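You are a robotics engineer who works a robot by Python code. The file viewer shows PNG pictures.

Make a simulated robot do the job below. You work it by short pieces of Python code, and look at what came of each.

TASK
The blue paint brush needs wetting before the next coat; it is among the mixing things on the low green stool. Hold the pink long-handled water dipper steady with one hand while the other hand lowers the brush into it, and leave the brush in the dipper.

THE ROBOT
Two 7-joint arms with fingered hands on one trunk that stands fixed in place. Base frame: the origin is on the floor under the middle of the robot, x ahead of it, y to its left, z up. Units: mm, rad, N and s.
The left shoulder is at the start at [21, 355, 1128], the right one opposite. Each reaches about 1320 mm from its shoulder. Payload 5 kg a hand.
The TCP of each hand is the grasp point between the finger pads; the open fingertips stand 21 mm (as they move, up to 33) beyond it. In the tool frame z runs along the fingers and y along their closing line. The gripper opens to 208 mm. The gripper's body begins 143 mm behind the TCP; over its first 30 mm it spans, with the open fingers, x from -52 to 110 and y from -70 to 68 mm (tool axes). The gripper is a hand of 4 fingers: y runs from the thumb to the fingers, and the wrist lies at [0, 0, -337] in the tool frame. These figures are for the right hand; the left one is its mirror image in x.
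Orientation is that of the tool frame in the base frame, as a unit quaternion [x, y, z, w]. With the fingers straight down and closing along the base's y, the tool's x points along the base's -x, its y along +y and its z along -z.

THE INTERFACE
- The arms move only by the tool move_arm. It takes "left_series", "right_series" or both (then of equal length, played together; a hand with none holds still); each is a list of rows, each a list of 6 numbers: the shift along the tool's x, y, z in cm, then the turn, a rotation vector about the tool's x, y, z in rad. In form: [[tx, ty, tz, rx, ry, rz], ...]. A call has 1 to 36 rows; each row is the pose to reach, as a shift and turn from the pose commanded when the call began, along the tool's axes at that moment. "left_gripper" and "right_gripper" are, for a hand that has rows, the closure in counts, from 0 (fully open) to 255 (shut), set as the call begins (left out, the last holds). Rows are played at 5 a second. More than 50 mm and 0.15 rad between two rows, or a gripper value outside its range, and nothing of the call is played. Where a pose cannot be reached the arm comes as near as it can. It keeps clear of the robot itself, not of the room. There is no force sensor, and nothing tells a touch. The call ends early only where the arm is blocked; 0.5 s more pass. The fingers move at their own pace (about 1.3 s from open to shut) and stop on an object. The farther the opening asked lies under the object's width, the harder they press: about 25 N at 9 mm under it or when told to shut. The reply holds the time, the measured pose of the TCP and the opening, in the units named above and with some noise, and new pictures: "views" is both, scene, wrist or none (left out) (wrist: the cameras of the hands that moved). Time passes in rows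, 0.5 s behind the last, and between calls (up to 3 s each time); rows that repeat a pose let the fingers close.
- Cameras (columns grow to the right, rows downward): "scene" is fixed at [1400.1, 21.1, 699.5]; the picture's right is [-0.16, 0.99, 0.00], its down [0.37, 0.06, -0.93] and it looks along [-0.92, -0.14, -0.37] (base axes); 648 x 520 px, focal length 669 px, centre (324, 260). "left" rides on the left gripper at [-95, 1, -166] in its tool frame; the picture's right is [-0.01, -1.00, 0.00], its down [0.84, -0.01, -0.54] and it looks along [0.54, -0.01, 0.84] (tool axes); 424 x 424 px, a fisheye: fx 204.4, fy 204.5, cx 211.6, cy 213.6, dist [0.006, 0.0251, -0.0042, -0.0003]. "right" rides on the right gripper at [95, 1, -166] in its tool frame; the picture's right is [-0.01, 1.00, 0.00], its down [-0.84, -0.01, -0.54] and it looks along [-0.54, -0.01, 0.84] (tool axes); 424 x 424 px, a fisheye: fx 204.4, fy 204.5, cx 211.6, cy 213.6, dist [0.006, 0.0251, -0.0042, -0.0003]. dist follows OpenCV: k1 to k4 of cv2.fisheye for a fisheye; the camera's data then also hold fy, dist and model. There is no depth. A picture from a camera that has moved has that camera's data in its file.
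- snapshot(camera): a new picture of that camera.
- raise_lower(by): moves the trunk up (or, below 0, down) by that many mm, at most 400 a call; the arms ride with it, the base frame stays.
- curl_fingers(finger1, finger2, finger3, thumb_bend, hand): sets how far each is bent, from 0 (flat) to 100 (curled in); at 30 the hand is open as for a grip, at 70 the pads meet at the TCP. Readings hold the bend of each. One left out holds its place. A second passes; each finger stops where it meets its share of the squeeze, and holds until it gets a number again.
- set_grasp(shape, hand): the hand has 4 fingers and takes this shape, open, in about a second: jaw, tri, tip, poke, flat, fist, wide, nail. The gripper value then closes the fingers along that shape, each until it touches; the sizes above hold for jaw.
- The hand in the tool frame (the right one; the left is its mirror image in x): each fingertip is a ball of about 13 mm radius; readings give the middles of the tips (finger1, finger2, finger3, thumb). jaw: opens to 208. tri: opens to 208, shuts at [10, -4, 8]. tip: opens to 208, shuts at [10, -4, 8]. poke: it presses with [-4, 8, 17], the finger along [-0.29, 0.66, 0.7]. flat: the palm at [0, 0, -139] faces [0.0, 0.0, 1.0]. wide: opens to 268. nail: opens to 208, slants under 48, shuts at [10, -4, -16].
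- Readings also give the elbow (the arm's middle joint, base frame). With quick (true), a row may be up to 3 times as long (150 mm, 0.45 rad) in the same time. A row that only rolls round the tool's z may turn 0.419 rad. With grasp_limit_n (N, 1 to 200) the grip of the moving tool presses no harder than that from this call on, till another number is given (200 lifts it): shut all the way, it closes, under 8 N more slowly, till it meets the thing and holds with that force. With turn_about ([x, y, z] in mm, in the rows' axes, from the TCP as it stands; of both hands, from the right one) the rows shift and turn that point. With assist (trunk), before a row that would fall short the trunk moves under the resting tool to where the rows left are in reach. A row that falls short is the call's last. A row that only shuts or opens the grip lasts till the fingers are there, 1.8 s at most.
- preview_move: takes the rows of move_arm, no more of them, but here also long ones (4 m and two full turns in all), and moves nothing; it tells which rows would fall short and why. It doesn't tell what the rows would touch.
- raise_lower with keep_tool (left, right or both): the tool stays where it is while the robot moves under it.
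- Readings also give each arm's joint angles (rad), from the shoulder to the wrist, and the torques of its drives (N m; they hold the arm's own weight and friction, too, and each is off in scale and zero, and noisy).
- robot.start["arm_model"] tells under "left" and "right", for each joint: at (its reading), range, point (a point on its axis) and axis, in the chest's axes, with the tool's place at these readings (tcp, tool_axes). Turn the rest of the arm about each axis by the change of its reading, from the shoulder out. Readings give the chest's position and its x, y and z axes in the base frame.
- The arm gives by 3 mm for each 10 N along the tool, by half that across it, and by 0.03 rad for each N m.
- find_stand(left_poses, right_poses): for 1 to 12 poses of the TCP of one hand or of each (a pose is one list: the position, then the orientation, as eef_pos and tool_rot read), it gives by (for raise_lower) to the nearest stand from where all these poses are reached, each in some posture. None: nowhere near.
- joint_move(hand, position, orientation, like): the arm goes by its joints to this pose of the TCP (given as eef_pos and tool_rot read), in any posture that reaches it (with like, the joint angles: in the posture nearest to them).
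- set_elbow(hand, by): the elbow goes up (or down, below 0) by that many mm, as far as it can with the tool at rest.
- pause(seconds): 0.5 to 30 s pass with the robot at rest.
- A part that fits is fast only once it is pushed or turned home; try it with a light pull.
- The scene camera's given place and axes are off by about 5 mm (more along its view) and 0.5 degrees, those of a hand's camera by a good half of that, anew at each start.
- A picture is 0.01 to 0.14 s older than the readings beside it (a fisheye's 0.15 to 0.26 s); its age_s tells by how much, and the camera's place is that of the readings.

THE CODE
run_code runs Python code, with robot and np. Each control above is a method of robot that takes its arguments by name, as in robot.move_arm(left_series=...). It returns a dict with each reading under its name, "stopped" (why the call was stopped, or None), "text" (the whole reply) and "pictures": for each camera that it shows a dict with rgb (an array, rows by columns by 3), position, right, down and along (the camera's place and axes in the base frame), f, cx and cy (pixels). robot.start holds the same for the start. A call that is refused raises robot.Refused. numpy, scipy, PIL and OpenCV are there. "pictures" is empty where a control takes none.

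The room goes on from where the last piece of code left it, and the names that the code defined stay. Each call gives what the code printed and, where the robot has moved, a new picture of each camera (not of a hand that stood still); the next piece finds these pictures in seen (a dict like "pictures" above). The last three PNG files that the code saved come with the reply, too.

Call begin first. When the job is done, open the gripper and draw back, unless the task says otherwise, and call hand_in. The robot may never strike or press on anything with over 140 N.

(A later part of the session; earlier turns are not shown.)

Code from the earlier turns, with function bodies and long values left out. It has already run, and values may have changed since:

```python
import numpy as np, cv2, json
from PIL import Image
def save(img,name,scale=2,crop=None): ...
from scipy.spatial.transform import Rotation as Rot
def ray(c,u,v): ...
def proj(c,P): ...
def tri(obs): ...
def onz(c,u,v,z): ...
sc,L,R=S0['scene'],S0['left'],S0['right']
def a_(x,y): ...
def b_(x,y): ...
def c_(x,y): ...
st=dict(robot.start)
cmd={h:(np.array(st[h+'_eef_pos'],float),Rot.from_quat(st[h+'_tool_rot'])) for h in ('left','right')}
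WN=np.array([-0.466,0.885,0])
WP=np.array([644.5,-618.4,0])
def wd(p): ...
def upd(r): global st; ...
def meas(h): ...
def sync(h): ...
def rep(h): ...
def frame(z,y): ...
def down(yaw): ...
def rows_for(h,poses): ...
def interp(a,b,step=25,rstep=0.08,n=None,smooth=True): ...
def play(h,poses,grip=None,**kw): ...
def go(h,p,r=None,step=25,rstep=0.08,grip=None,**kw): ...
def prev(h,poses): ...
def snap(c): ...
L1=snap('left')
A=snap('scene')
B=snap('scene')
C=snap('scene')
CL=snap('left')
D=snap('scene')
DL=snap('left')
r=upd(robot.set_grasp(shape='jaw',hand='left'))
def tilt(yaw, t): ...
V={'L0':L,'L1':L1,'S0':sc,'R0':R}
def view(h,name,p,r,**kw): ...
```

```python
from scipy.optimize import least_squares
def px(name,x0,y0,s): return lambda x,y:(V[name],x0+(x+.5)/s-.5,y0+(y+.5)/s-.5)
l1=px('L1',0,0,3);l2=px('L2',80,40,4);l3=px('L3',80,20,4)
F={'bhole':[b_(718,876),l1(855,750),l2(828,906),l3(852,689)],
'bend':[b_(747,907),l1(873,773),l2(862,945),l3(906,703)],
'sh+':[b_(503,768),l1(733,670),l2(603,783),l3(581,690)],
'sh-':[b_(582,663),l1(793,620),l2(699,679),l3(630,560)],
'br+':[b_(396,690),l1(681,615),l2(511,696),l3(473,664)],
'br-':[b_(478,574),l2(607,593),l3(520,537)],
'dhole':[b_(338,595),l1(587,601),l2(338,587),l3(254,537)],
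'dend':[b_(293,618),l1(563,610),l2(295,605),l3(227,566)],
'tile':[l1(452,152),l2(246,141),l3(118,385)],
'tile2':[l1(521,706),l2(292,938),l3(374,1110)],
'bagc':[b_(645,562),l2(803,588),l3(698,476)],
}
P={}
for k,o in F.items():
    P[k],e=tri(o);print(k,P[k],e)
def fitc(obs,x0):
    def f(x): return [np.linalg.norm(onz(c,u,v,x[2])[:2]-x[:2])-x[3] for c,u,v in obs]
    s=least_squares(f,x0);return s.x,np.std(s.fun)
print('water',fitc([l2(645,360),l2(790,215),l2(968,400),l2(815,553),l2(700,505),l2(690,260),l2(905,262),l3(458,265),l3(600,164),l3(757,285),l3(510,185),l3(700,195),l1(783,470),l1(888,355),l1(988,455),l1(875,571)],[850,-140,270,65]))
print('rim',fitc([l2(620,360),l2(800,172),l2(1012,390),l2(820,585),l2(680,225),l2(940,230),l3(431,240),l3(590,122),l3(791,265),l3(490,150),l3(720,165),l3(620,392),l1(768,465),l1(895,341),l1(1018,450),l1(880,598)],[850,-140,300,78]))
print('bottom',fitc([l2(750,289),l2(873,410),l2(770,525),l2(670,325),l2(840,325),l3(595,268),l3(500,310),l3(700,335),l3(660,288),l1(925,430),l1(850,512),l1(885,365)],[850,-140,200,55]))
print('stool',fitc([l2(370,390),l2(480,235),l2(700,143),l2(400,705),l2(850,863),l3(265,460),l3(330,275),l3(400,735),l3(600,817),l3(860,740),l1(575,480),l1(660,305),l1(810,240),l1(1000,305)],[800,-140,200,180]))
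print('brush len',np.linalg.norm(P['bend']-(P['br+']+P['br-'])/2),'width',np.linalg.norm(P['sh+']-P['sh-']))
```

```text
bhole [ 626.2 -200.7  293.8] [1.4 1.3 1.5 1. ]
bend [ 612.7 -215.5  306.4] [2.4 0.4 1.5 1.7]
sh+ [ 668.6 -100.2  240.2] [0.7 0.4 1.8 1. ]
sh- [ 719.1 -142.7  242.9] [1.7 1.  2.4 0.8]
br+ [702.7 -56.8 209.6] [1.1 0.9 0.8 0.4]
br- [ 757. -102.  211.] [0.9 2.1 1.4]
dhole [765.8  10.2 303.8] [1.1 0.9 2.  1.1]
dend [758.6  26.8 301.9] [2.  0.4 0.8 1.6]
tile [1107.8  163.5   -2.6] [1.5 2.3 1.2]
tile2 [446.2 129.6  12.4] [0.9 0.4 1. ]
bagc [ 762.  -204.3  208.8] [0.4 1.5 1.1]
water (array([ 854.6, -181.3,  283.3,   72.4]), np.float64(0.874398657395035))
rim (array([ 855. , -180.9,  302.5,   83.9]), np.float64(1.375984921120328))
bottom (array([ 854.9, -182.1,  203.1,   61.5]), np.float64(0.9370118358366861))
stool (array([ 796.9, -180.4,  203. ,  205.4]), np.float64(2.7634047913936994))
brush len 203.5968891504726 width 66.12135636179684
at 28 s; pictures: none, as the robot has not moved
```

```python
AM=robot.start['arm_model']
def fk(h,q,chest=None):
    m=AM[h];Rm=np.eye(3);t=np.zeros(3);pts=[]
    for i in range(7):
        p=np.array(m['point'][i]);a=np.array(m['axis'][i]);a=a/np.linalg.norm(a)
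        pts.append(Rm@p+t)
        Ri=Rot.from_rotvec(a*(q[i]-m['at'][i])).as_matrix()
        t=t+Rm@(p-Ri@p);Rm=Rm@Ri
    c=np.array(st['chest position'] if chest is None else chest,float);A=np.array(st['chest axes']).T
    return c+A@(Rm@np.array(m['tcp'])+t),Rot.from_matrix(A@Rm@np.array(m['tool_axes']).T),[c+A@p for p in pts]
print(fk('left',st['left_joint angles'])[0],st['left_eef_pos'],st['chest position'])
def ik(h,p,r,q0,chest=None,w=0.02,ez=None):
    rg=np.array(AM[h]['range']);q0=np.clip(q0,rg[:,0]+1e-3,rg[:,1]-1e-3)
    def f(q):
        P_,R_,pts=fk(h,q,chest)
        e=list((P_-p)/100)+list((R_*r.inv()).as_rotvec()*3)+list(w*(q-q0))
        if ez is not None: e.append((pts[3][2]-ez)/300)
        return e
    s=least_squares(f,q0,bounds=(rg[:,0],rg[:,1]));P_,R_,pts=fk(h,s.x,chest)
    return s.x,np.linalg.norm(P_-p),pts[3]
def tiltR(yaw,t): return tilt(yaw,t)   # right hand: camera on the rear/lower side
for dz in (0,-120,-200):
    ch=np.array([0,0,1128+dz])
    for nm,p,r in [('grasp',np.array([655,-168,305.]),tilt(49,50)),('place',np.array([835,-240,345.]),tilt(70,25)),('over',np.array([845,-210,480.]),tilt(70,10))]:
        for ez in (None,680+dz,800+dz):
            q,e,el=ik('right',p,r,np.array(st['right_joint angles']),ch,ez=ez)
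            print(dz,nm,ez,np.round(q,2).tolist(),'%.1f'%e,el,'wall %.0f'%wd(el))
    q,e,el=ik('left',np.array([787,-34,305.]),down(115),np.array([1.0,-0.2,-0.86,0.6,0.6,-1.4,-1.9]),ch);print('LEFT',np.round(q,2).tolist(),e,el)
```

```text
[642.  -62.3 421.4] [640.7, -61.6, 420.5] [1.4, -1.2, 1127.8]
0 grasp None [0.48, 0.71, -1.3, 1.51, -2.57, 0.21, 1.77] 0.0 [ 217.  -661.6  769.5] wall 161
0 grasp 680 [0.12, 0.52, -0.68, 1.51, -2.17, 0.49, 0.96] 0.0 [ 102.  -587.6  680.2] wall 280
0 grasp 800 [0.59, 0.73, -1.46, 1.51, -2.86, 0.17, 2.16] 0.6 [ 247.4 -667.2  793.1] wall 142
0 place None [0.72, 0.38, -0.84, 0.96, -2.02, 1.09, 0.6] 0.0 [ 354.7 -516.7  777.2] wall 225
0 place 680 [0.54, 0.02, 0.01, 0.99, -2.71, 1.38, 0.29] 2.5 [ 312.6 -365.6  709.2] wall 378
0 place 800 [0.78, 0.42, -1.01, 0.96, -1.89, 1.01, 0.63] 0.0 [ 368.4 -534.5  799.9] wall 203
0 over None [0.92, 0.35, -0.99, 1.12, -2.15, 1.41, 0.93] 0.0 [ 418.6 -502.8  844.3] wall 208
0 over 680 [0.65, 0.0, -0.2, 1.17, -2.86, 1.68, 0.56] 5.2 [ 354.3 -350.2  741.5] wall 373
0 over 800 [0.8, 0.26, -0.72, 1.12, -2.37, 1.53, 0.83] 0.0 [ 396.9 -463.3  800.2] wall 253
LEFT [0.96, -0.35, -0.88, 0.16, 0.59, -1.11, -2.18] 2.494187933499278 [416.4 154.9 875.3]
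-120 grasp None [0.42, 0.8, -1.1, 1.79, -2.48, 0.44, 1.68] 0.0 [ 188.2 -698.6  668.9] wall 142
-120 grasp 560 [0.06, 0.53, -0.52, 1.79, -2.32, 0.74, 1.11] 0.0 [  76.5 -595.   560.2] wall 285
-120 grasp 680 [0.47, 0.82, -1.16, 1.79, -2.51, 0.42, 1.75] 0.0 [ 199.8 -703.5  680. ] wall 132
-120 place None [0.76, 0.48, -0.83, 1.22, -2.01, 1.23, 0.77] 0.0 [ 356.4 -565.4  685.8] wall 181
-120 place 560 [0.54, 0.02, 0.01, 1.24, -2.72, 1.61, 0.39] 2.2 [ 313.5 -365.8  589.8] wall 378
-120 place 680 [0.74, 0.47, -0.8, 1.22, -2.04, 1.25, 0.76] 0.0 [ 353.9 -560.5  680. ] wall 187
-120 over None [1.0, 0.4, -0.95, 1.27, -2.1, 1.57, 1.01] 0.0 [ 434.6 -525.5  762.5] wall 180
-120 over 560 [0.7, -0.01, -0.17, 1.32, -2.86, 1.89, 0.6] 6.8 [ 376.3 -346.1  641.8] wall 366
-120 over 680 [0.8, 0.19, -0.49, 1.27, -2.51, 1.8, 0.81] 0.1 [ 404.3 -433.8  680.5] wall 275
LEFT [0.89, -0.14, -0.93, 0.78, 0.61, -1.5, -1.99] 0.006771243718782404 [421.2 257.1 707.1]
-200 grasp None [0.41, 0.84, -1.0, 1.94, -2.44, 0.58, 1.68] 0.0 [ 182.  -715.   603.2] wall 130
-200 grasp 480 [0.06, 0.52, -0.44, 1.94, -2.35, 0.9, 1.19] 0.0 [  76.8 -594.9  480.2] wall 285
-200 grasp 600 [0.4, 0.84, -0.98, 1.94, -2.43, 0.59, 1.67] 0.0 [ 179.3 -713.3  600. ] wall 133
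-200 place None [0.8, 0.52, -0.81, 1.34, -2.0, 1.34, 0.85] 0.0 [ 364.5 -584.3  628. ] wall 161
-200 place 480 [0.58, 0.02, 0.01, 1.36, -2.71, 1.75, 0.45] 2.8 [ 326.6 -365.4  519.3] wall 372
-200 place 600 [0.74, 0.45, -0.66, 1.34, -2.1, 1.42, 0.81] 0.0 [ 355.  -558.7  600.1] wall 188
-200 over None [1.06, 0.41, -0.92, 1.33, -2.06, 1.68, 1.05] 0.0 [ 448.4 -531.2  712. ] wall 169
-200 over 480 [0.76, -0.02, -0.15, 1.39, -2.86, 2.01, 0.62] 8.5 [ 396.7 -340.8  583. ] wall 361
-200 over 600 [0.81, 0.03, -0.23, 1.33, -2.77, 2.0, 0.67] 0.2 [ 413.4 -361.9  601.9] wall 335
LEFT [0.92, -0.09, -0.92, 0.95, 0.64, -1.64, -1.93] 0.010655706375050936 [433.5 278.7 637.7]
at 28 s; pictures: none, as the robot has not moved
```

```python
go('left',[700,150,520],down(-20),grip=150,step=35)
poses=[(np.array([700,150,520.]),down(-20-225*i/28)) for i in range(1,29)]
prev('left',poses)
play('left',poses)
r=upd(robot.set_elbow(hand='right',by=-50));rep('right')
```

```text
left pos [701.1 148.6 521. ] err [ 1.1 -1.4  1. ] roterr 0.006 w 89.7 elbow [391.2, 511.0, 810.7] wall 1118 q [0.833, 0.367, -1.03, 1.531, 0.874, -1.71, 2.14] stopped None
left hand would fall short: row 23, 24, 25, 26, 27, 28 (row 23: the arm would meet the robot's body; short by 1.0 mm and 1.361 rad; another posture of the arm reaches the last pose; with assist the robot looks for a place from which the rows are in reach)
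left fingertips at the last pose, as now bent (base frame): [[637.0, 153.0, 512.0], [661.0, 100.0, 512.0], [763.0, 148.0, 512.0], [741.0, 201.0, 512.0]]
left pos [698.9 150.4 521.1] err [-1.1  0.4  1.1] roterr 0.009 w 84.7 elbow [460.5, 547.1, 946.9] wall 1117 q [1.187, 0.457, -1.559, 1.534, 1.223, -1.401, -1.609] stopped None
right pos [ 664.1 -407.1  524.6] err [0.  0.  0.1] roterr 0.003 w 207.8 elbow [258.9, -627.2, 763.5] wall 172 q [0.508, 0.6, -0.545, 1.717, -2.368, 1.833, 2.316] stopped None
at 38 s; pictures: scene, left
```

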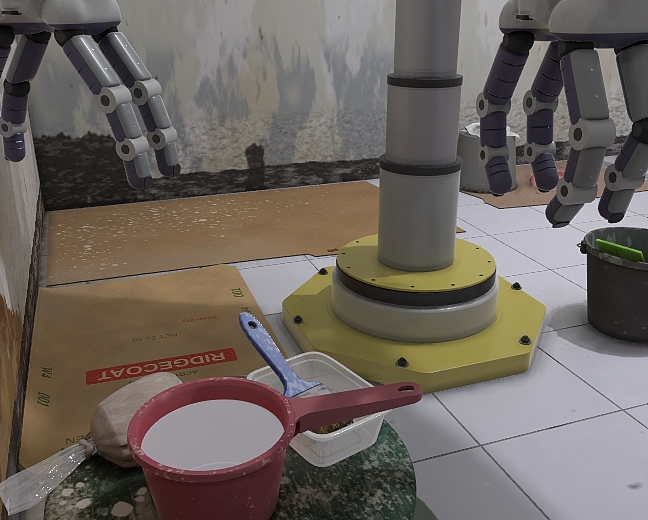

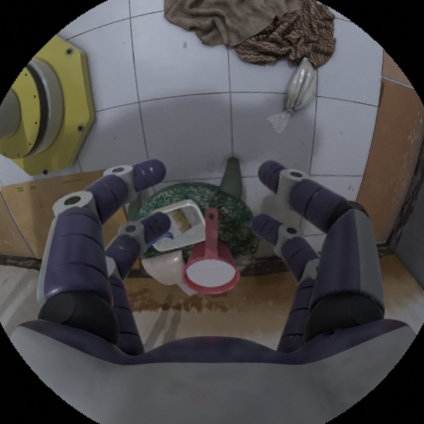

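```python
def safe_go(h,p,r=None,step=25,rstep=0.08,grip=None,**kw):
    if r is None: r=cmd[h][1]
    poses=interp(cmd[h],(p,r),step,rstep)
    t=robot.preview_move(**{h+'_series':[[float(x) for x in row] for row in rows_for(h,poses[:36])]})['text']
    if 'every row is in reach' not in t:
        print('NOT MOVED:',t);return None
    return play(h,poses,grip,**kw)
safe_go('right',[680,-310,520],tilt(15,15),grip=160)
if wd(st['right_elbow'])>150:
    safe_go('right',[680,-220,500],tilt(49,30))
```

```text
right pos [ 679.4 -309.6  517.6] err [-0.6  0.4 -2.4] roterr 0.007 w 91.3 elbow [245.6, -638.4, 768.8] wall 168 q [0.496, 0.639, -0.723, 1.873, -2.457, 1.559, 2.068] stopped None
right pos [ 680.9 -219.5  499.6] err [ 0.9  0.5 -0.4] roterr 0.005 w 77.5 elbow [222.2, -660.8, 771.3] wall 159 q [0.454, 0.7, -0.794, 1.864, -2.302, 1.143, 1.497] stopped None
at 42 s; pictures: scene, right
```

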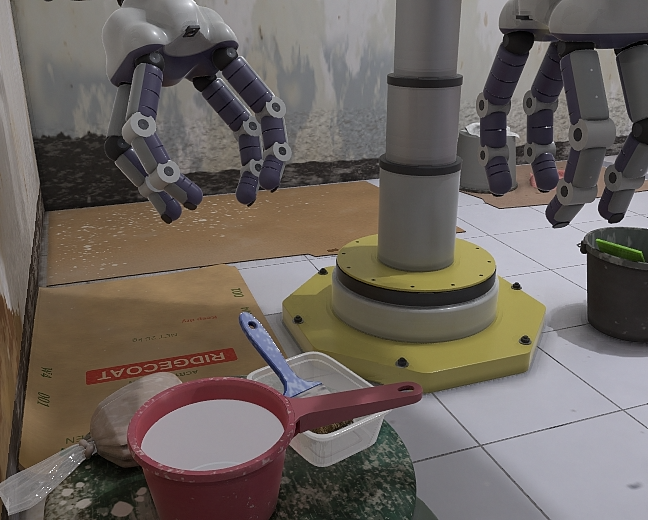

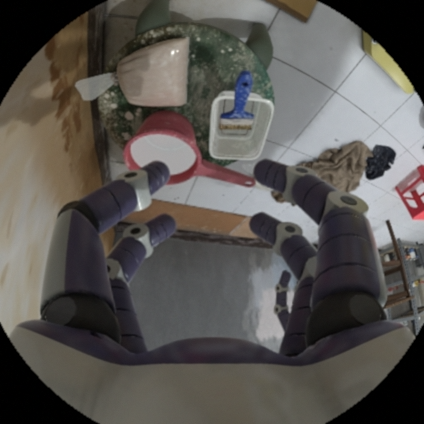

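```python
r=upd(robot.set_elbow(hand='right',by=-70));rep('right')
V['R1']=snap('right');V['R1']['pose']=meas('right')
safe_go('right',[650,-190,520],tilt(49,30))
r=upd(robot.raise_lower(by=-120));print(r['text'])
for h in cmd: cmd[h]=(cmd[h][0]+np.array([0,0,-120.]),cmd[h][1]);rep(h)
upd(robot.pause(seconds=0.6));V['R2']=snap('right');V['R2']['pose']=meas('right');V['L4']=snap('left');V['L4']['pose']=meas('left')
save(V['R2']['rgb'],'a.png',4,(80,20,380,300));save(V['L4']['rgb'],'b.png',4,(80,120,340,340))
```

```text
right pos [ 680.8 -219.6  499.4] err [ 0.8  0.4 -0.6] roterr 0.006 w 77.6 elbow [177.2, -595.7, 704.9] wall 238 q [0.291, 0.529, -0.52, 1.862, -2.393, 1.307, 1.323] stopped None
right pos [ 649.2 -189.2  518.3] err [-0.8  0.8 -1.7] roterr 0.003 w 77.6 elbow [170.5, -587.8, 698.1] wall 248 q [0.269, 0.513, -0.543, 1.962, -2.457, 1.36, 1.407] stopped None
t: 46.0
left_eef_pos: [699.7, 150.8, 400.6]
left_tool_rot: [0.843, -0.538, 0.002, 0.0]
left_grip_width: 85.0
left_shape: jaw
left_bend: [54.0, 54.0, 54.0, 54.0]
left_fingertips: [[-28.2, 54.3, 8.8], [29.4, 55.3, 8.6], [29.5, -55.4, 7.1], [-29.6, -54.9, 9.7]]
left_joint angles: [1.051, 0.445, -1.325, 1.553, 1.077, -1.55, -1.656]
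left_joint torques: [57.25, 0.04, 20.79, 11.42, -0.65, 0.18, 0.21]
left_elbow: [439.5, 543.3, 765.5]
right_eef_pos: [648.9, -189.7, 402.5]
right_tool_rot: [-0.403, 0.878, 0.109, 0.235]
right_grip_width: 77.6
right_shape: jaw
right_bend: [55.0, 55.0, 55.0, 55.0]
right_fingertips: [[28.7, 51.5, 9.3], [-28.7, 52.6, 8.5], [-28.8, -51.7, 9.2], [30.5, -50.8, 7.9]]
right_joint angles: [0.286, 0.518, -0.534, 1.979, -2.449, 1.367, 1.405]
right_joint torques: [37.56, 10.19, 15.74, 25.2, 0.58, -1.82, -0.16]
right_elbow: [173.4, -591.6, 577.4]
trunk travel left (down, up): [-385.0, 236.0]
chest position: [8.4, 0.8, 1008.2]
chest axes: [[0.9995, 0.0, -0.0319], [0.0, 1.0, 0.0001], [0.0319, -0.0001, 0.9995]]
left pos [699.7 150.8 400.6] err [-0.3  0.8  0.6] roterr 0.004 w 85.0 elbow [439.5, 543.3, 765.5] wall 1124 q [1.051, 0.445, -1.325, 1.553, 1.077, -1.55, -1.656] stopped None
right pos [ 648.9 -189.7  402.5] err [-1.1  0.3  2.5] roterr 0.006 w 77.6 elbow [173.4, -591.6, 577.4] wall 243 q [0.286, 0.518, -0.534, 1.979, -2.449, 1.367, 1.405] stopped None
at 47 s; pictures: scene, right, left, a.png, b.png
```

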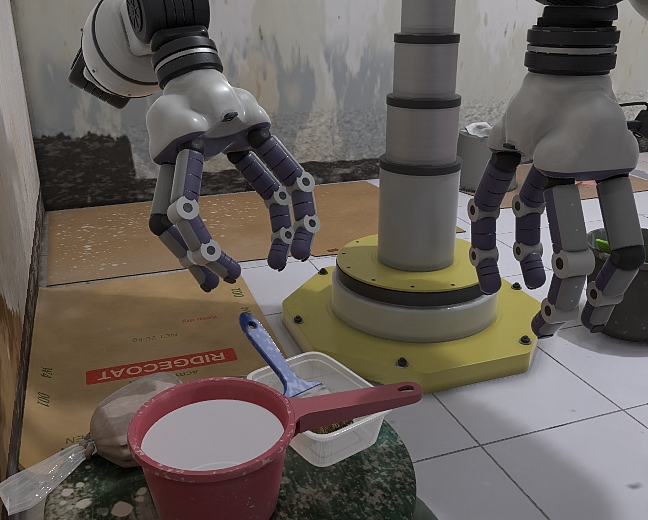

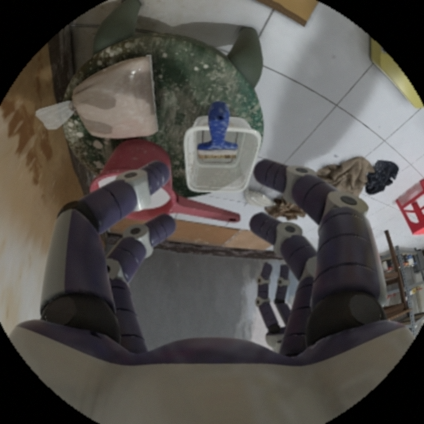

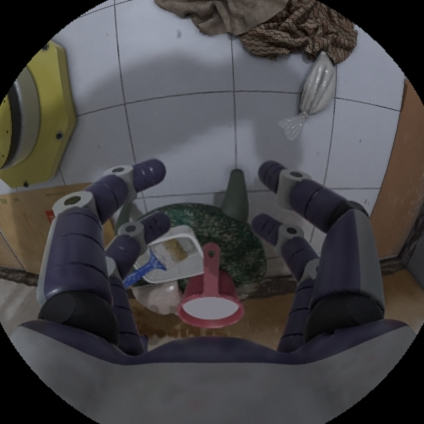

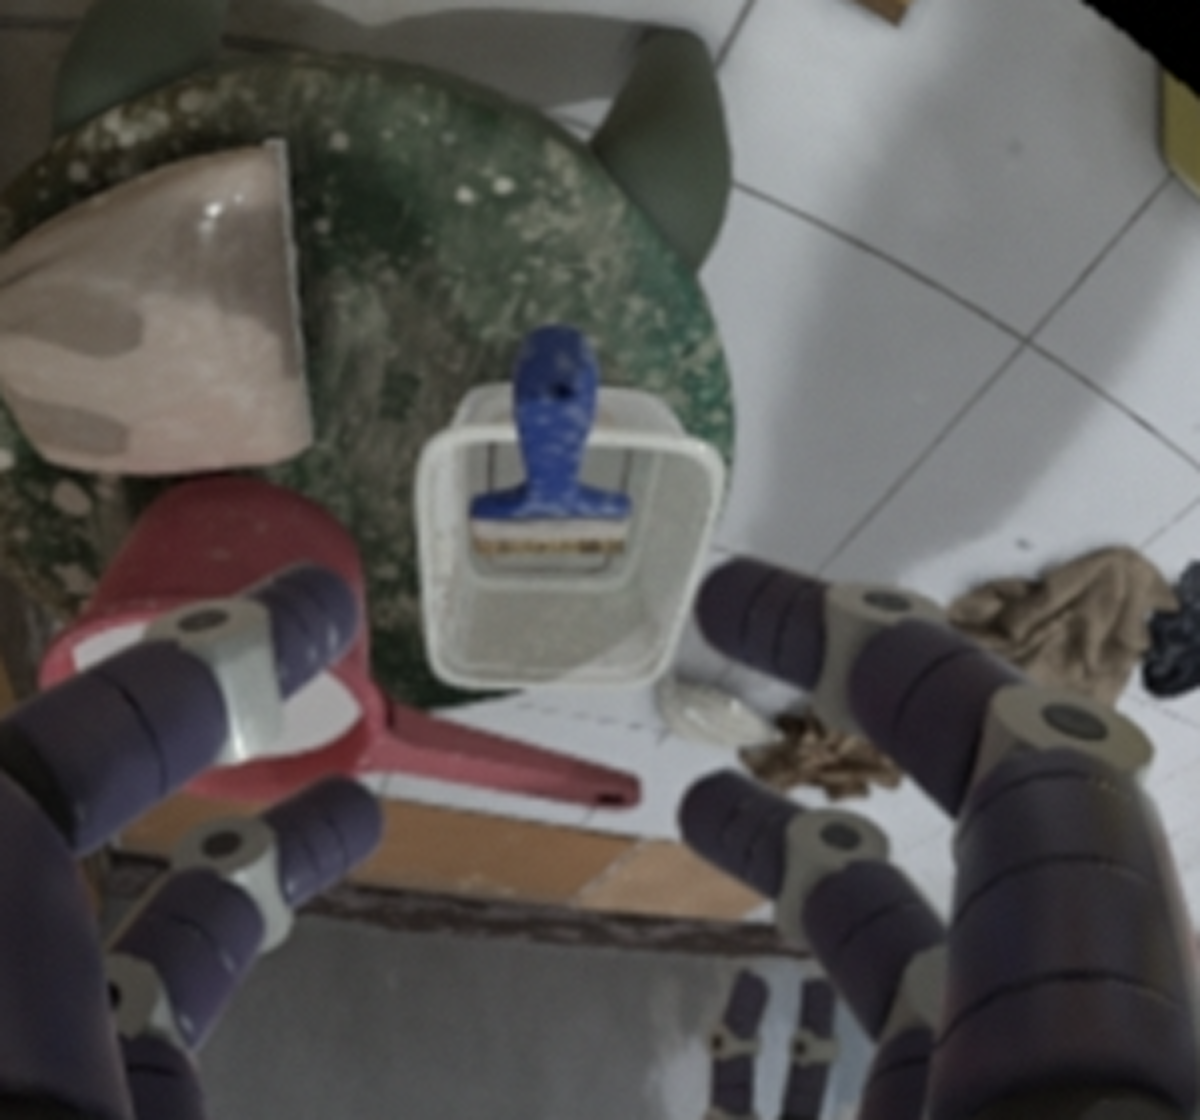

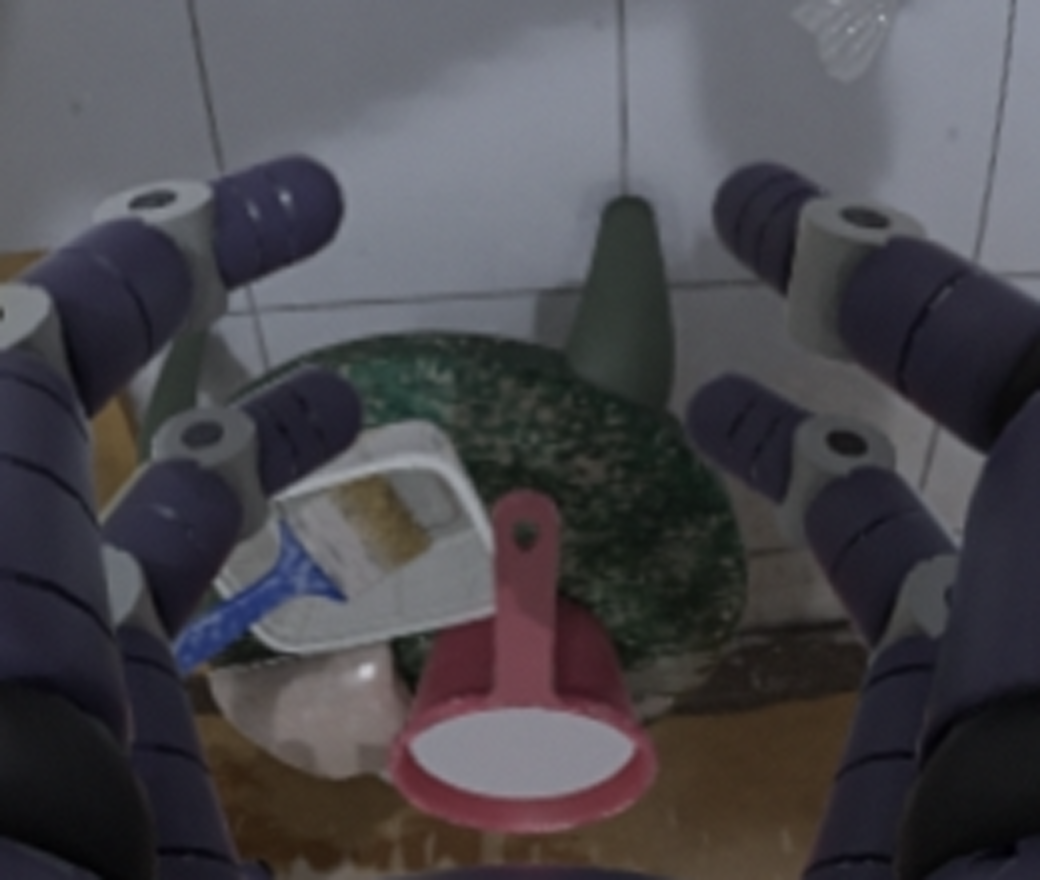

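```python
def tips(h):
    p,r=meas(h);return p+r.apply(np.array(st[h+'_fingertips'],float))
def overlay(c,crop,s,pts=(),balls=(),lines=(),gamma=0.75):
    x0,y0,x1,y1=crop
    img=(255*(c['rgb'][y0:y1,x0:x1]/255.)**gamma).astype(np.uint8)
    img=cv2.resize(img,None,fx=s,fy=s,interpolation=cv2.INTER_CUBIC)
    T=lambda uv:((uv-np.array([x0,y0])+.5)*s-.5)
    for p in pts:
        u=T(proj(c,p))[0];cv2.drawMarker(img,(int(round(u[0])),int(round(u[1]))),(255,255,0),cv2.MARKER_CROSS,10,1)
    for b in balls:
        d=b-c['position'];D=np.linalg.norm(d);d=d/D;e1=np.cross(d,[0.1,0.2,1]);e1/=np.linalg.norm(e1);e2=np.cross(d,e1)
        a=np.linspace(0,2*np.pi,40)[:,None]
        cv2.polylines(img,[np.round(T(proj(c,b+13*(np.cos(a)*e1+np.sin(a)*e2)))).astype(np.int32)],True,(0,255,0),1)
    for l in lines:
        cv2.polylines(img,[np.round(T(proj(c,l))).astype(np.int32)],False,(0,255,255),1)
    return img
def sv(img,n): Image.fromarray(img).save(n)
V['S1']=snap('scene');V['S1']['tips']=np.vstack([tips('right'),tips('left')])
V['R2']['tips']=tips('right');V['L4']['tips']=tips('left')
sv(overlay(V['R2'],(130,80,300,250),7,list(P.values()),tips('right')),'a.png')
sv(overlay(V['L4'],(120,140,300,300),7,list(P.values()),tips('left')),'b.png')
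sv(overlay(V['S1'],(170,220,640,450),4,list(P.values()),V['S1']['tips']),'c.png')
```

```text
at 47 s; pictures: a.png, b.png, c.png
```

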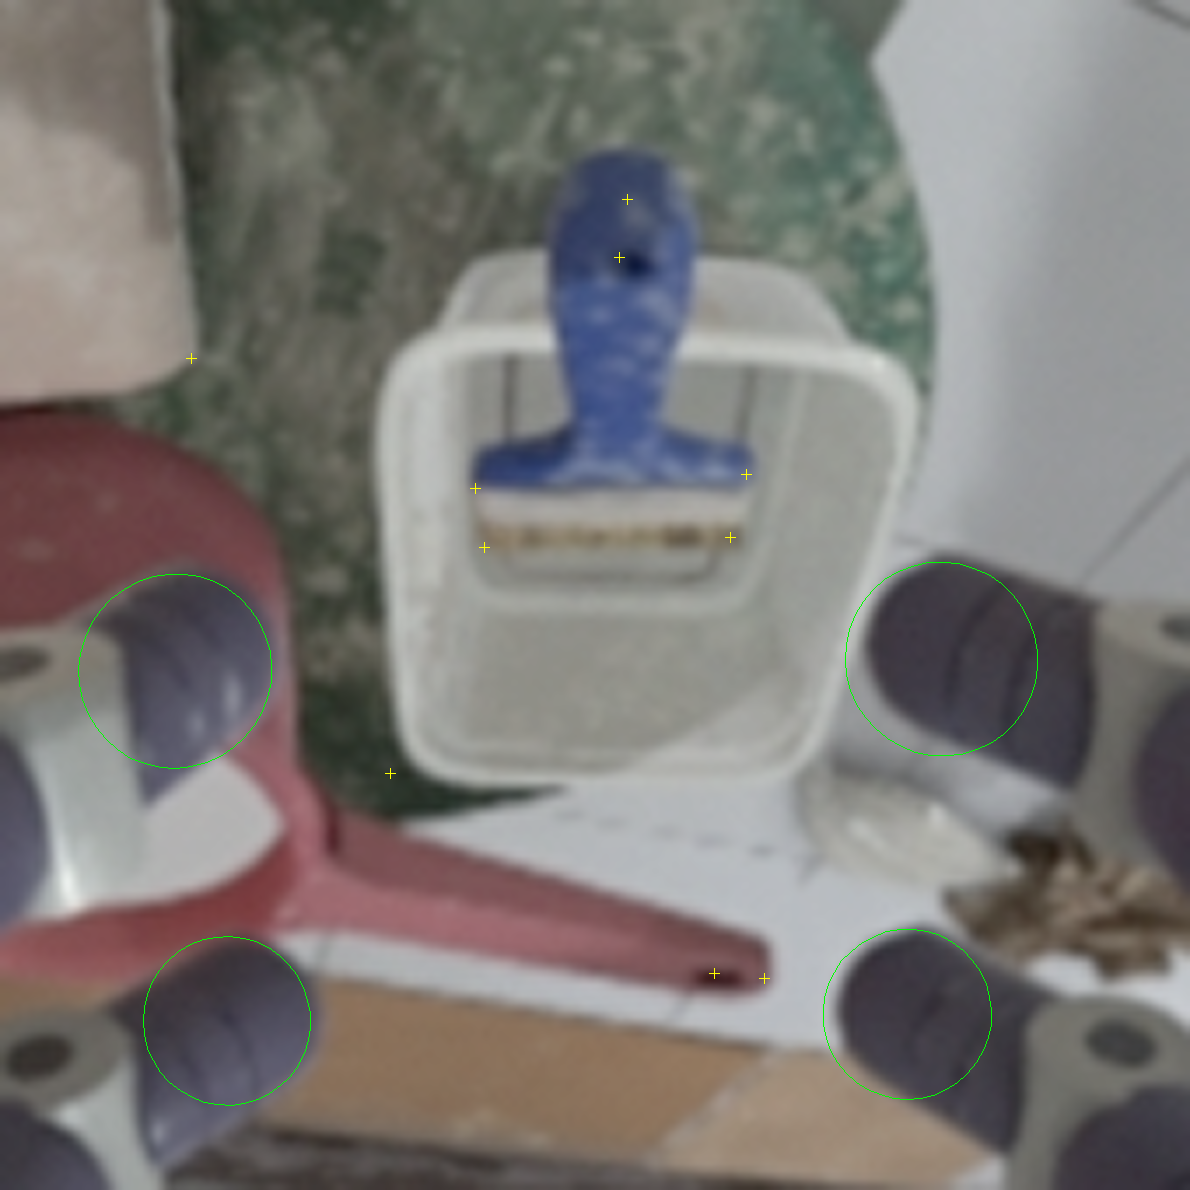

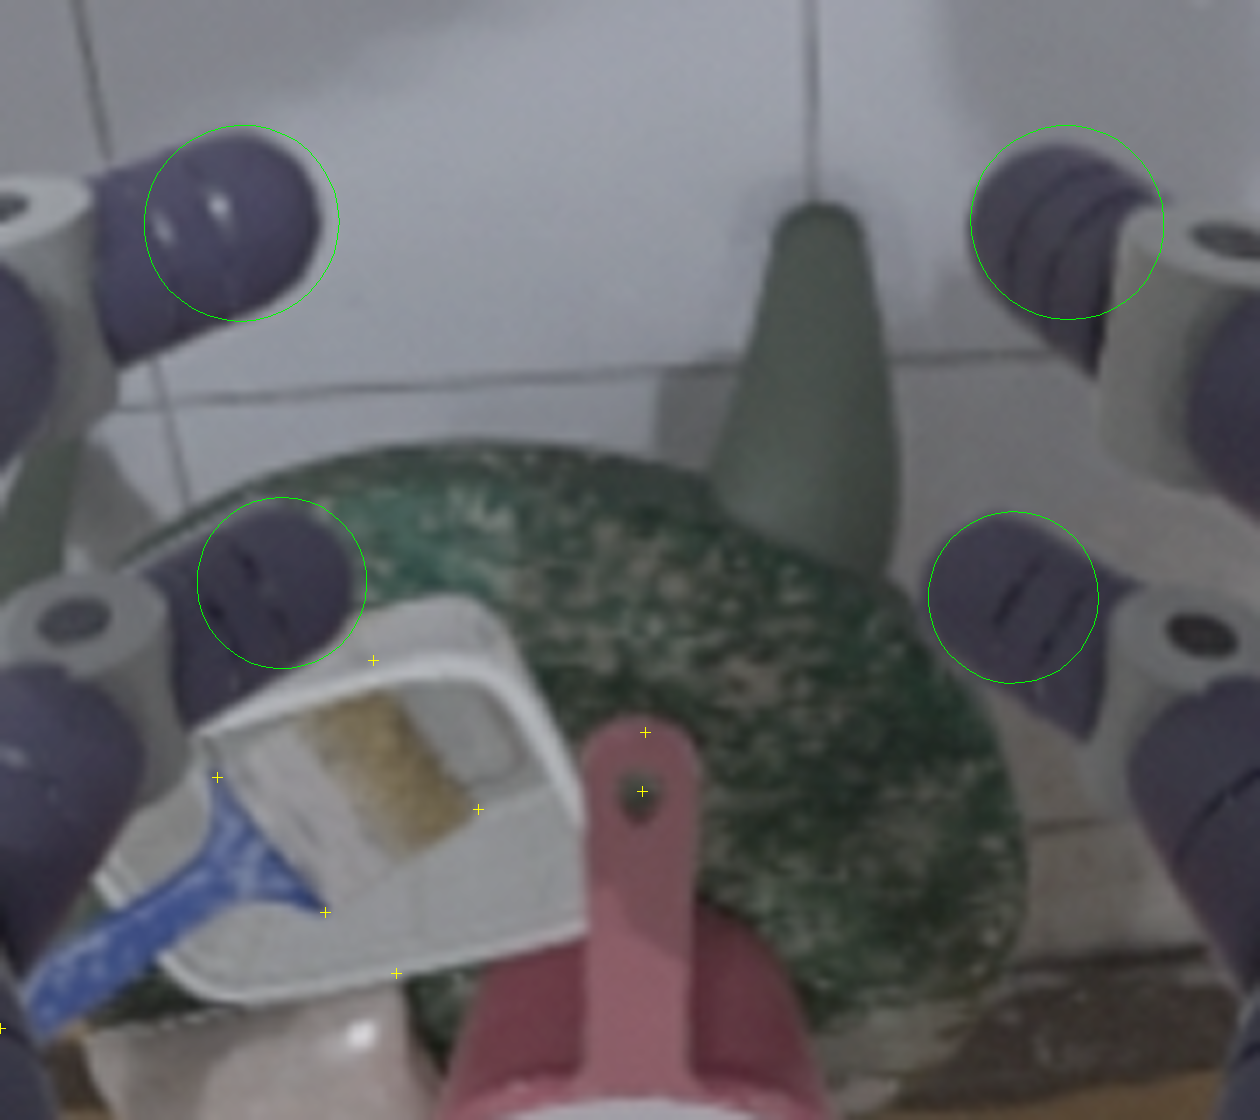

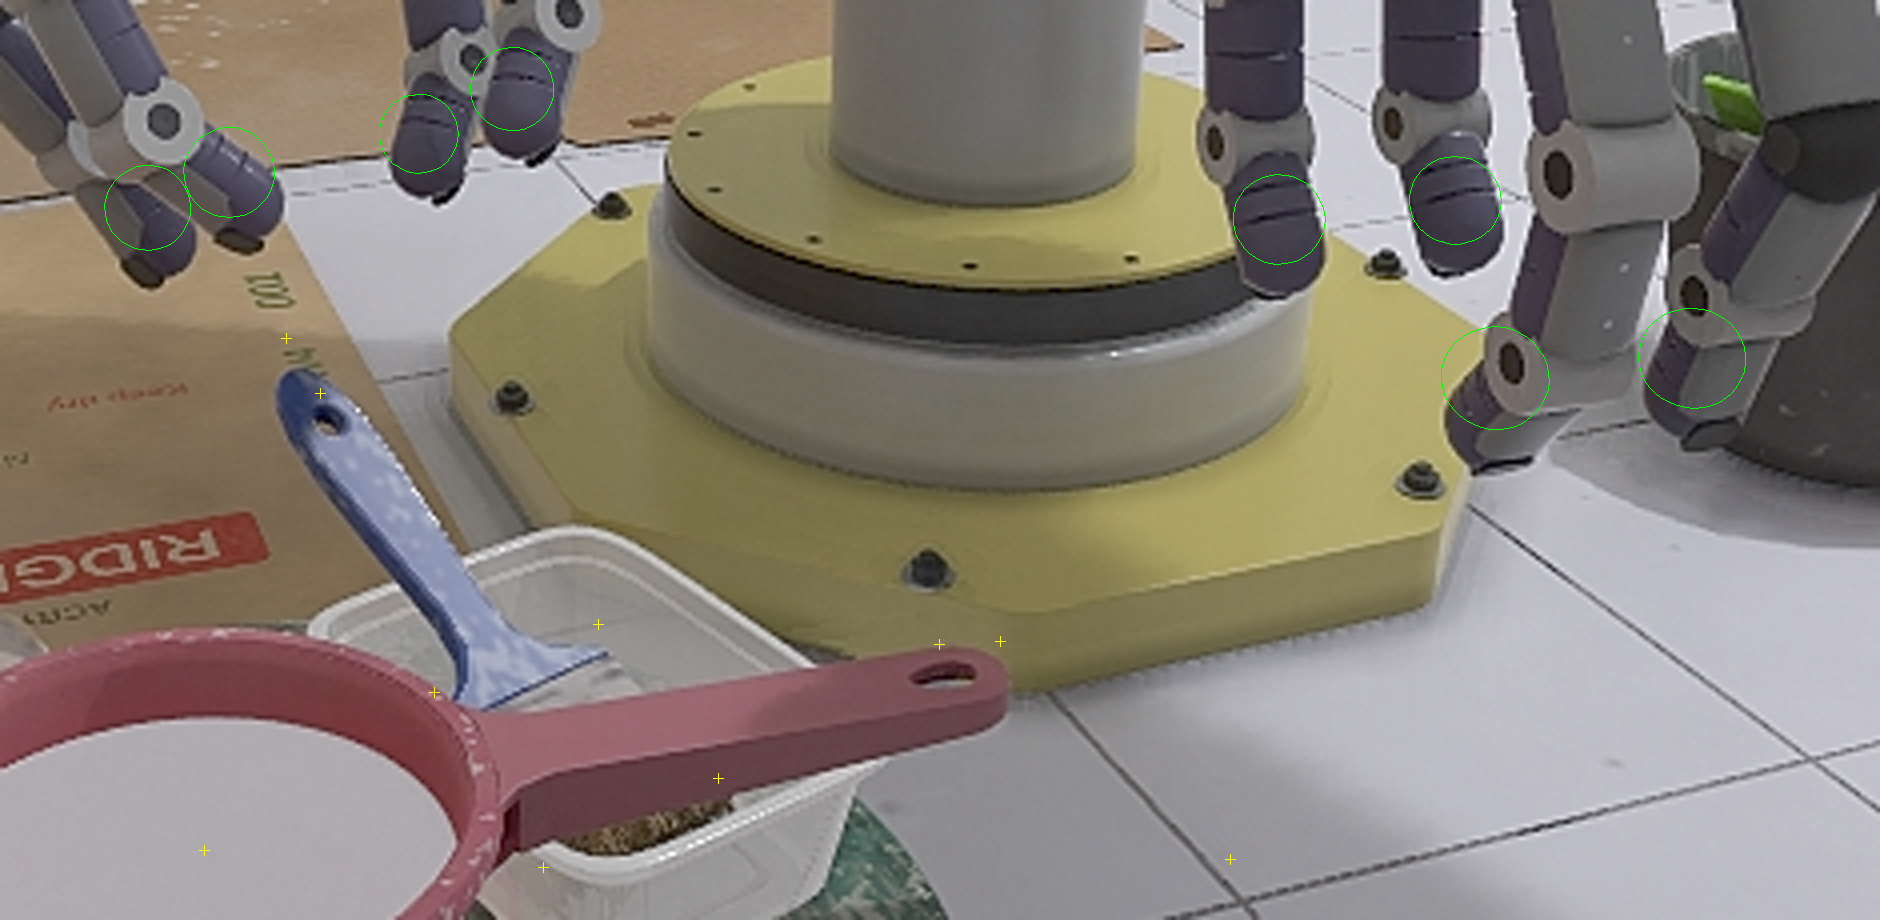

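```python
OFF={'S':(1.3,7.7),'R':(1.7,-0.3),'L':(-0.8,0.6)}
def fix(c,k):
    if not c.get('fixed'):
        c['cx']+=OFF[k][0];c['cy']+=OFF[k][1];c['fixed']=True
    return c
for n,c in V.items(): fix(c,n[0])
_snap=snap
def snap(cn):
    c=fix(dict(robot.snapshot(camera=cn)['pictures'][cn]),cn[0].upper())
    if cn!='scene': c['pose']=meas(cn);c['tips']=tips(cn)
    else: c['tips']=np.vstack([tips('right'),tips('left')])
    return c
s1=px('S1',170,220,4);r2=px('R2',130,80,7);l4=px('L4',120,140,7)
G={'bholetop':[s1(326,419),r2(630,265),l2(829,906),l3(852,686)],
'sh+':[s1(608,654),r2(752,487),l2(603,783),l3(581,690)],
'sh-':[r2(474,489),l2(699,679),l3(630,560),l4(326,912)],
'dholetop':[s1(943,673),r2(718,979),l2(338,587),l3(254,535),l4(640,800)],
'br+':F['br+'],'br-':F['br-']}
for k,o in G.items():
    P[k],e=tri(o);print(k,P[k],e)
shm=(P['sh+']+P['sh-'])/2;ax=shm-P['bholetop'];print(np.linalg.norm(ax),np.degrees(np.arctan2(ax[1],ax[0])),np.degrees(np.arcsin(ax[2]/np.linalg.norm(ax))))
ax/=np.linalg.norm(ax)
wv=np.cross([0,0,1],ax);wv/=np.linalg.norm(wv);nv=np.cross(ax,wv)
H=P['bholetop']-6*nv
print('H',H,'ax',ax.round(3).tolist(),'n',nv.round(3).tolist())
PIN=np.array([29,0,8.])
Rg=tilt(np.degrees(np.arctan2(ax[1],ax[0])),42)
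pre=H-50*ax
safe_go('right',pre+np.array([0,0,40])-Rg.apply(PIN),Rg,grip=185,step=20)
safe_go('right',pre-Rg.apply(PIN),Rg,step=15)
upd(robot.pause(seconds=0.6));V['R3']=snap('right');V['S3']=snap('scene')
axl=[np.array([H+t*ax for t in np.linspace(-25,180,20)])]
sv(overlay(V['R3'],(150,115,280,245),8,[H,H+24*ax],V['R3']['tips'],axl),'a.png')
sv(overlay(V['S3'],(170,240,350,420),6,[H,H+24*ax],V['S3']['tips'],axl),'b.png')
```

```text
bholetop [ 628.  -201.4  296.6] [1.4 1.6 1.8 1. ]
sh+ [ 670.3 -100.5  242.8] [2.6 1.1 2.6 0.9]
sh- [ 721.4 -144.6  241.4] [1.8 2.2 0.4 2.3]
dholetop [767.4   8.8 305.1] [1.2 1.2 2.2 0.2 1.1]
br+ [703.8 -58.8 208.9] [0.6 0.7 0.7 0.1]
br- [ 758.1 -104.   210.8] [0.6 1.7 1.2]
117.39288088227823 49.280830760431435 -27.666906046164137
H [ 626.2 -203.5  291.3] ax [0.578, 0.671, -0.464] n [0.303, 0.352, 0.886]
right pos [ 606.9 -225.   382.5] err [-1.  -0.2  2.6] roterr 0.004 w 55.3 elbow [61.9, -645.0, 587.8] wall 248 q [0.031, 0.635, -0.412, 2.047, -2.351, 1.021, 1.267] stopped None
right pos [ 605.4 -222.6  339.5] err [-2.5  2.2 -0.4] roterr 0.006 w 56.1 elbow [53.7, -635.4, 580.4] wall 260 q [0.012, 0.614, -0.429, 1.977, -2.356, 0.956, 1.215] stopped None
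at 49 s; pictures: scene, right, a.png, b.png
```

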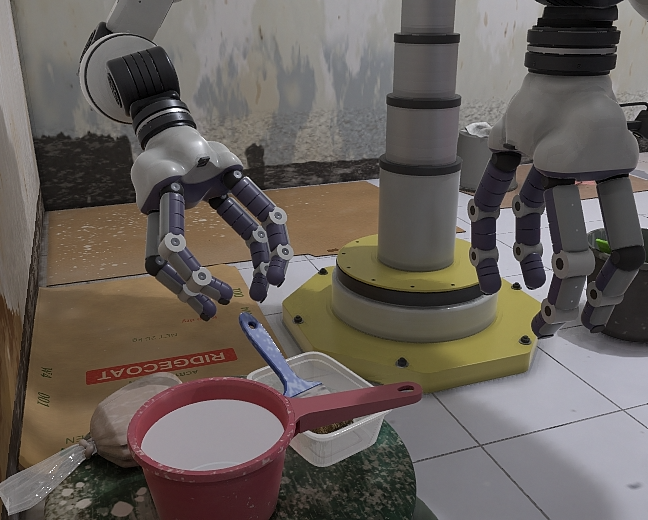

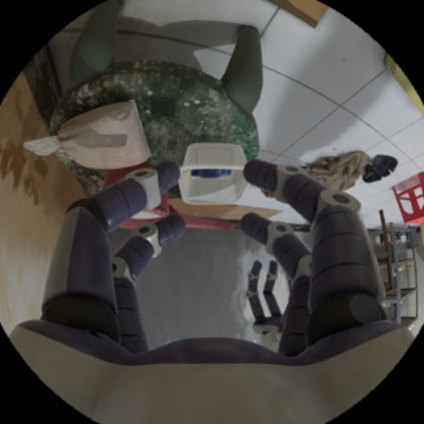

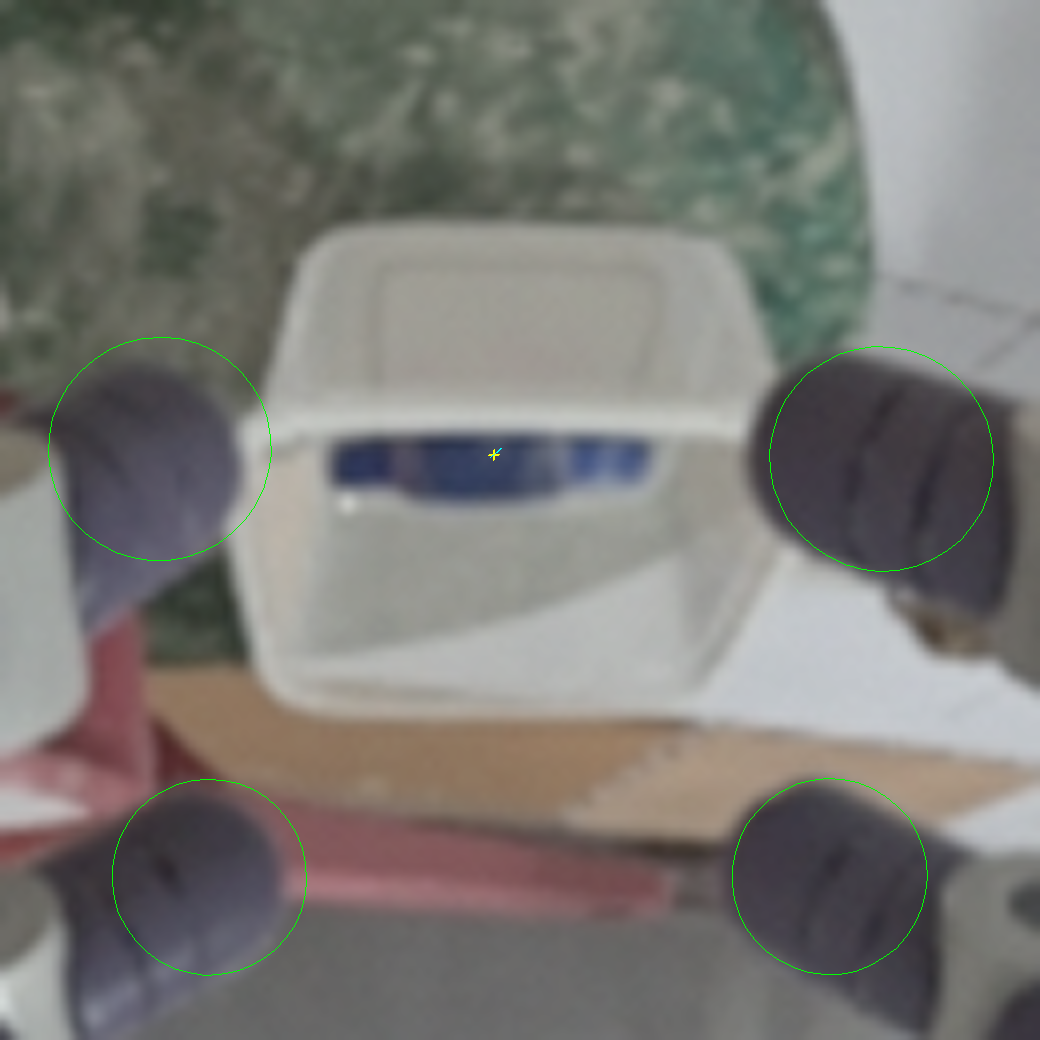

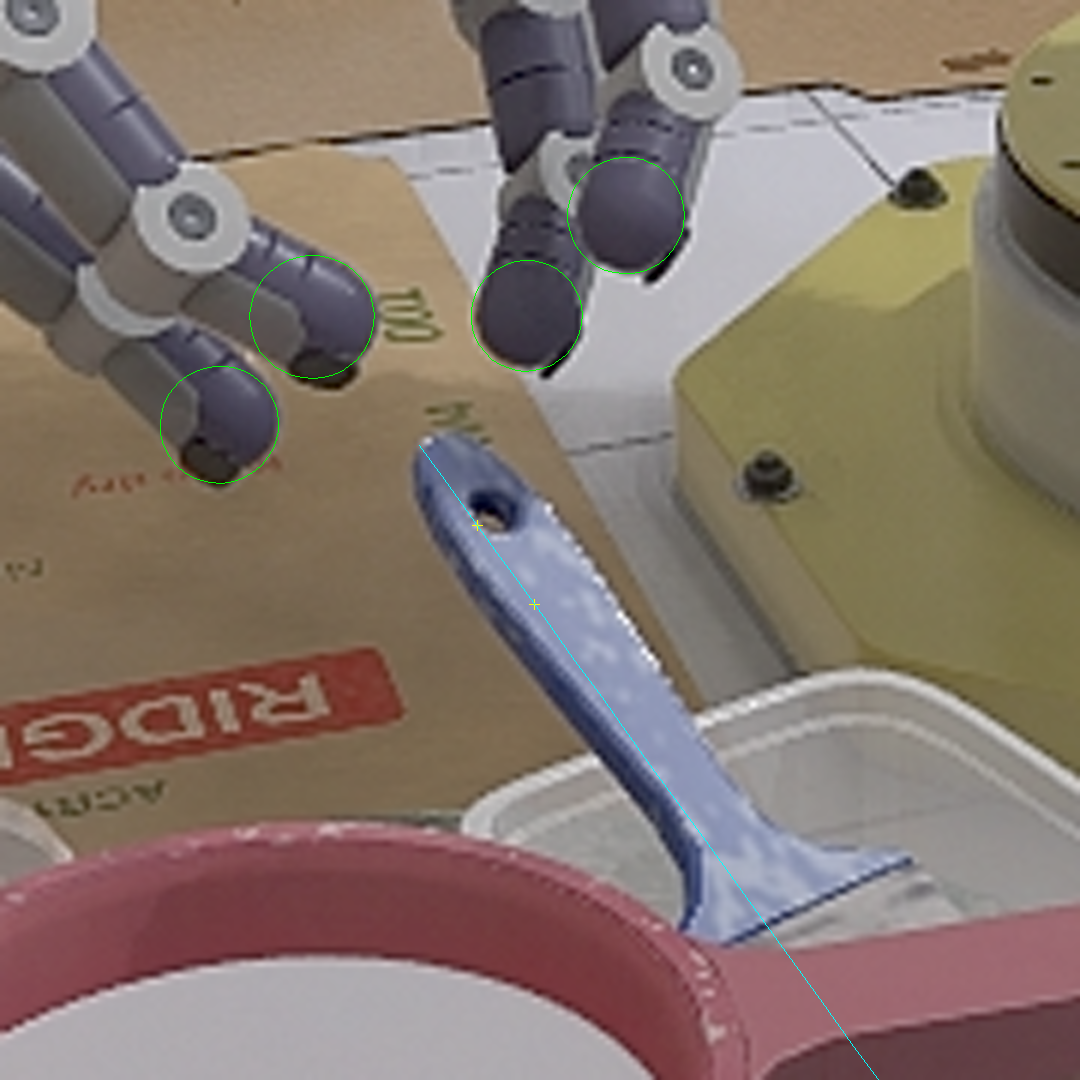

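```python
def settle(h,p,r=None,n=2,tol=0.9):
    # correct the command by the measured error
    if r is None: r=cmd[h][1]
    for i in range(n):
        ps=[]
        for k in range(2):
            upd(robot.pause(seconds=0.5));ps.append(meas(h)[0])
        e=np.array(p)-np.mean(ps,0)
        if np.linalg.norm(e)<tol: break
        play(h,[(cmd[h][0]+0.8*e,r)]*2)
    print('residual',np.array(p)-meas(h)[0])
pm,rm=V['R3']['pose'];pin_now=pm+rm.apply(PIN)
pin0=pin_now-2.0*wv+0.6*nv
pinT=pin0+ax*((H+22*ax-pin0)@ax)
print(pinT,H+22*ax)
safe_go('right',pinT-Rg.apply(PIN),Rg,step=10)
settle('right',pinT-Rg.apply(PIN))
V['R4']=snap('right');V['S4']=snap('scene')
sv(overlay(V['R4'],(150,115,280,245),8,[pinT],V['R4']['tips']),'a.png')
sv(overlay(V['S4'],(170,240,350,420),6,[pinT],V['S4']['tips']),'b.png')
```

```text
[ 638.1 -187.8  281.4] [ 638.9 -188.7  281.1]
right pos [ 648.3 -176.4  309. ] err [-0.4 -0.8  2.3] roterr 0.005 w 56.1 elbow [96.3, -583.1, 556.8] wall 287 q [0.106, 0.504, -0.501, 1.841, -2.416, 0.948, 1.203] stopped None
right pos [ 647.7 -174.8  304.4] err [-1.   0.2 -0.8] roterr 0.005 w 56.1 elbow [94.9, -584.3, 555.5] wall 286 q [0.106, 0.501, -0.503, 1.836, -2.417, 0.944, 1.201] stopped None
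right pos [ 647.8 -176.9  307.2] err [-1.8 -1.4  0.3] roterr 0.005 w 56.1 elbow [93.5, -588.7, 555.0] wall 283 q [0.106, 0.504, -0.501, 1.841, -2.417, 0.948, 1.203] stopped None
residual [ 0.9  1.3 -0.5]
at 54 s; pictures: scene, right, a.png, b.png
```

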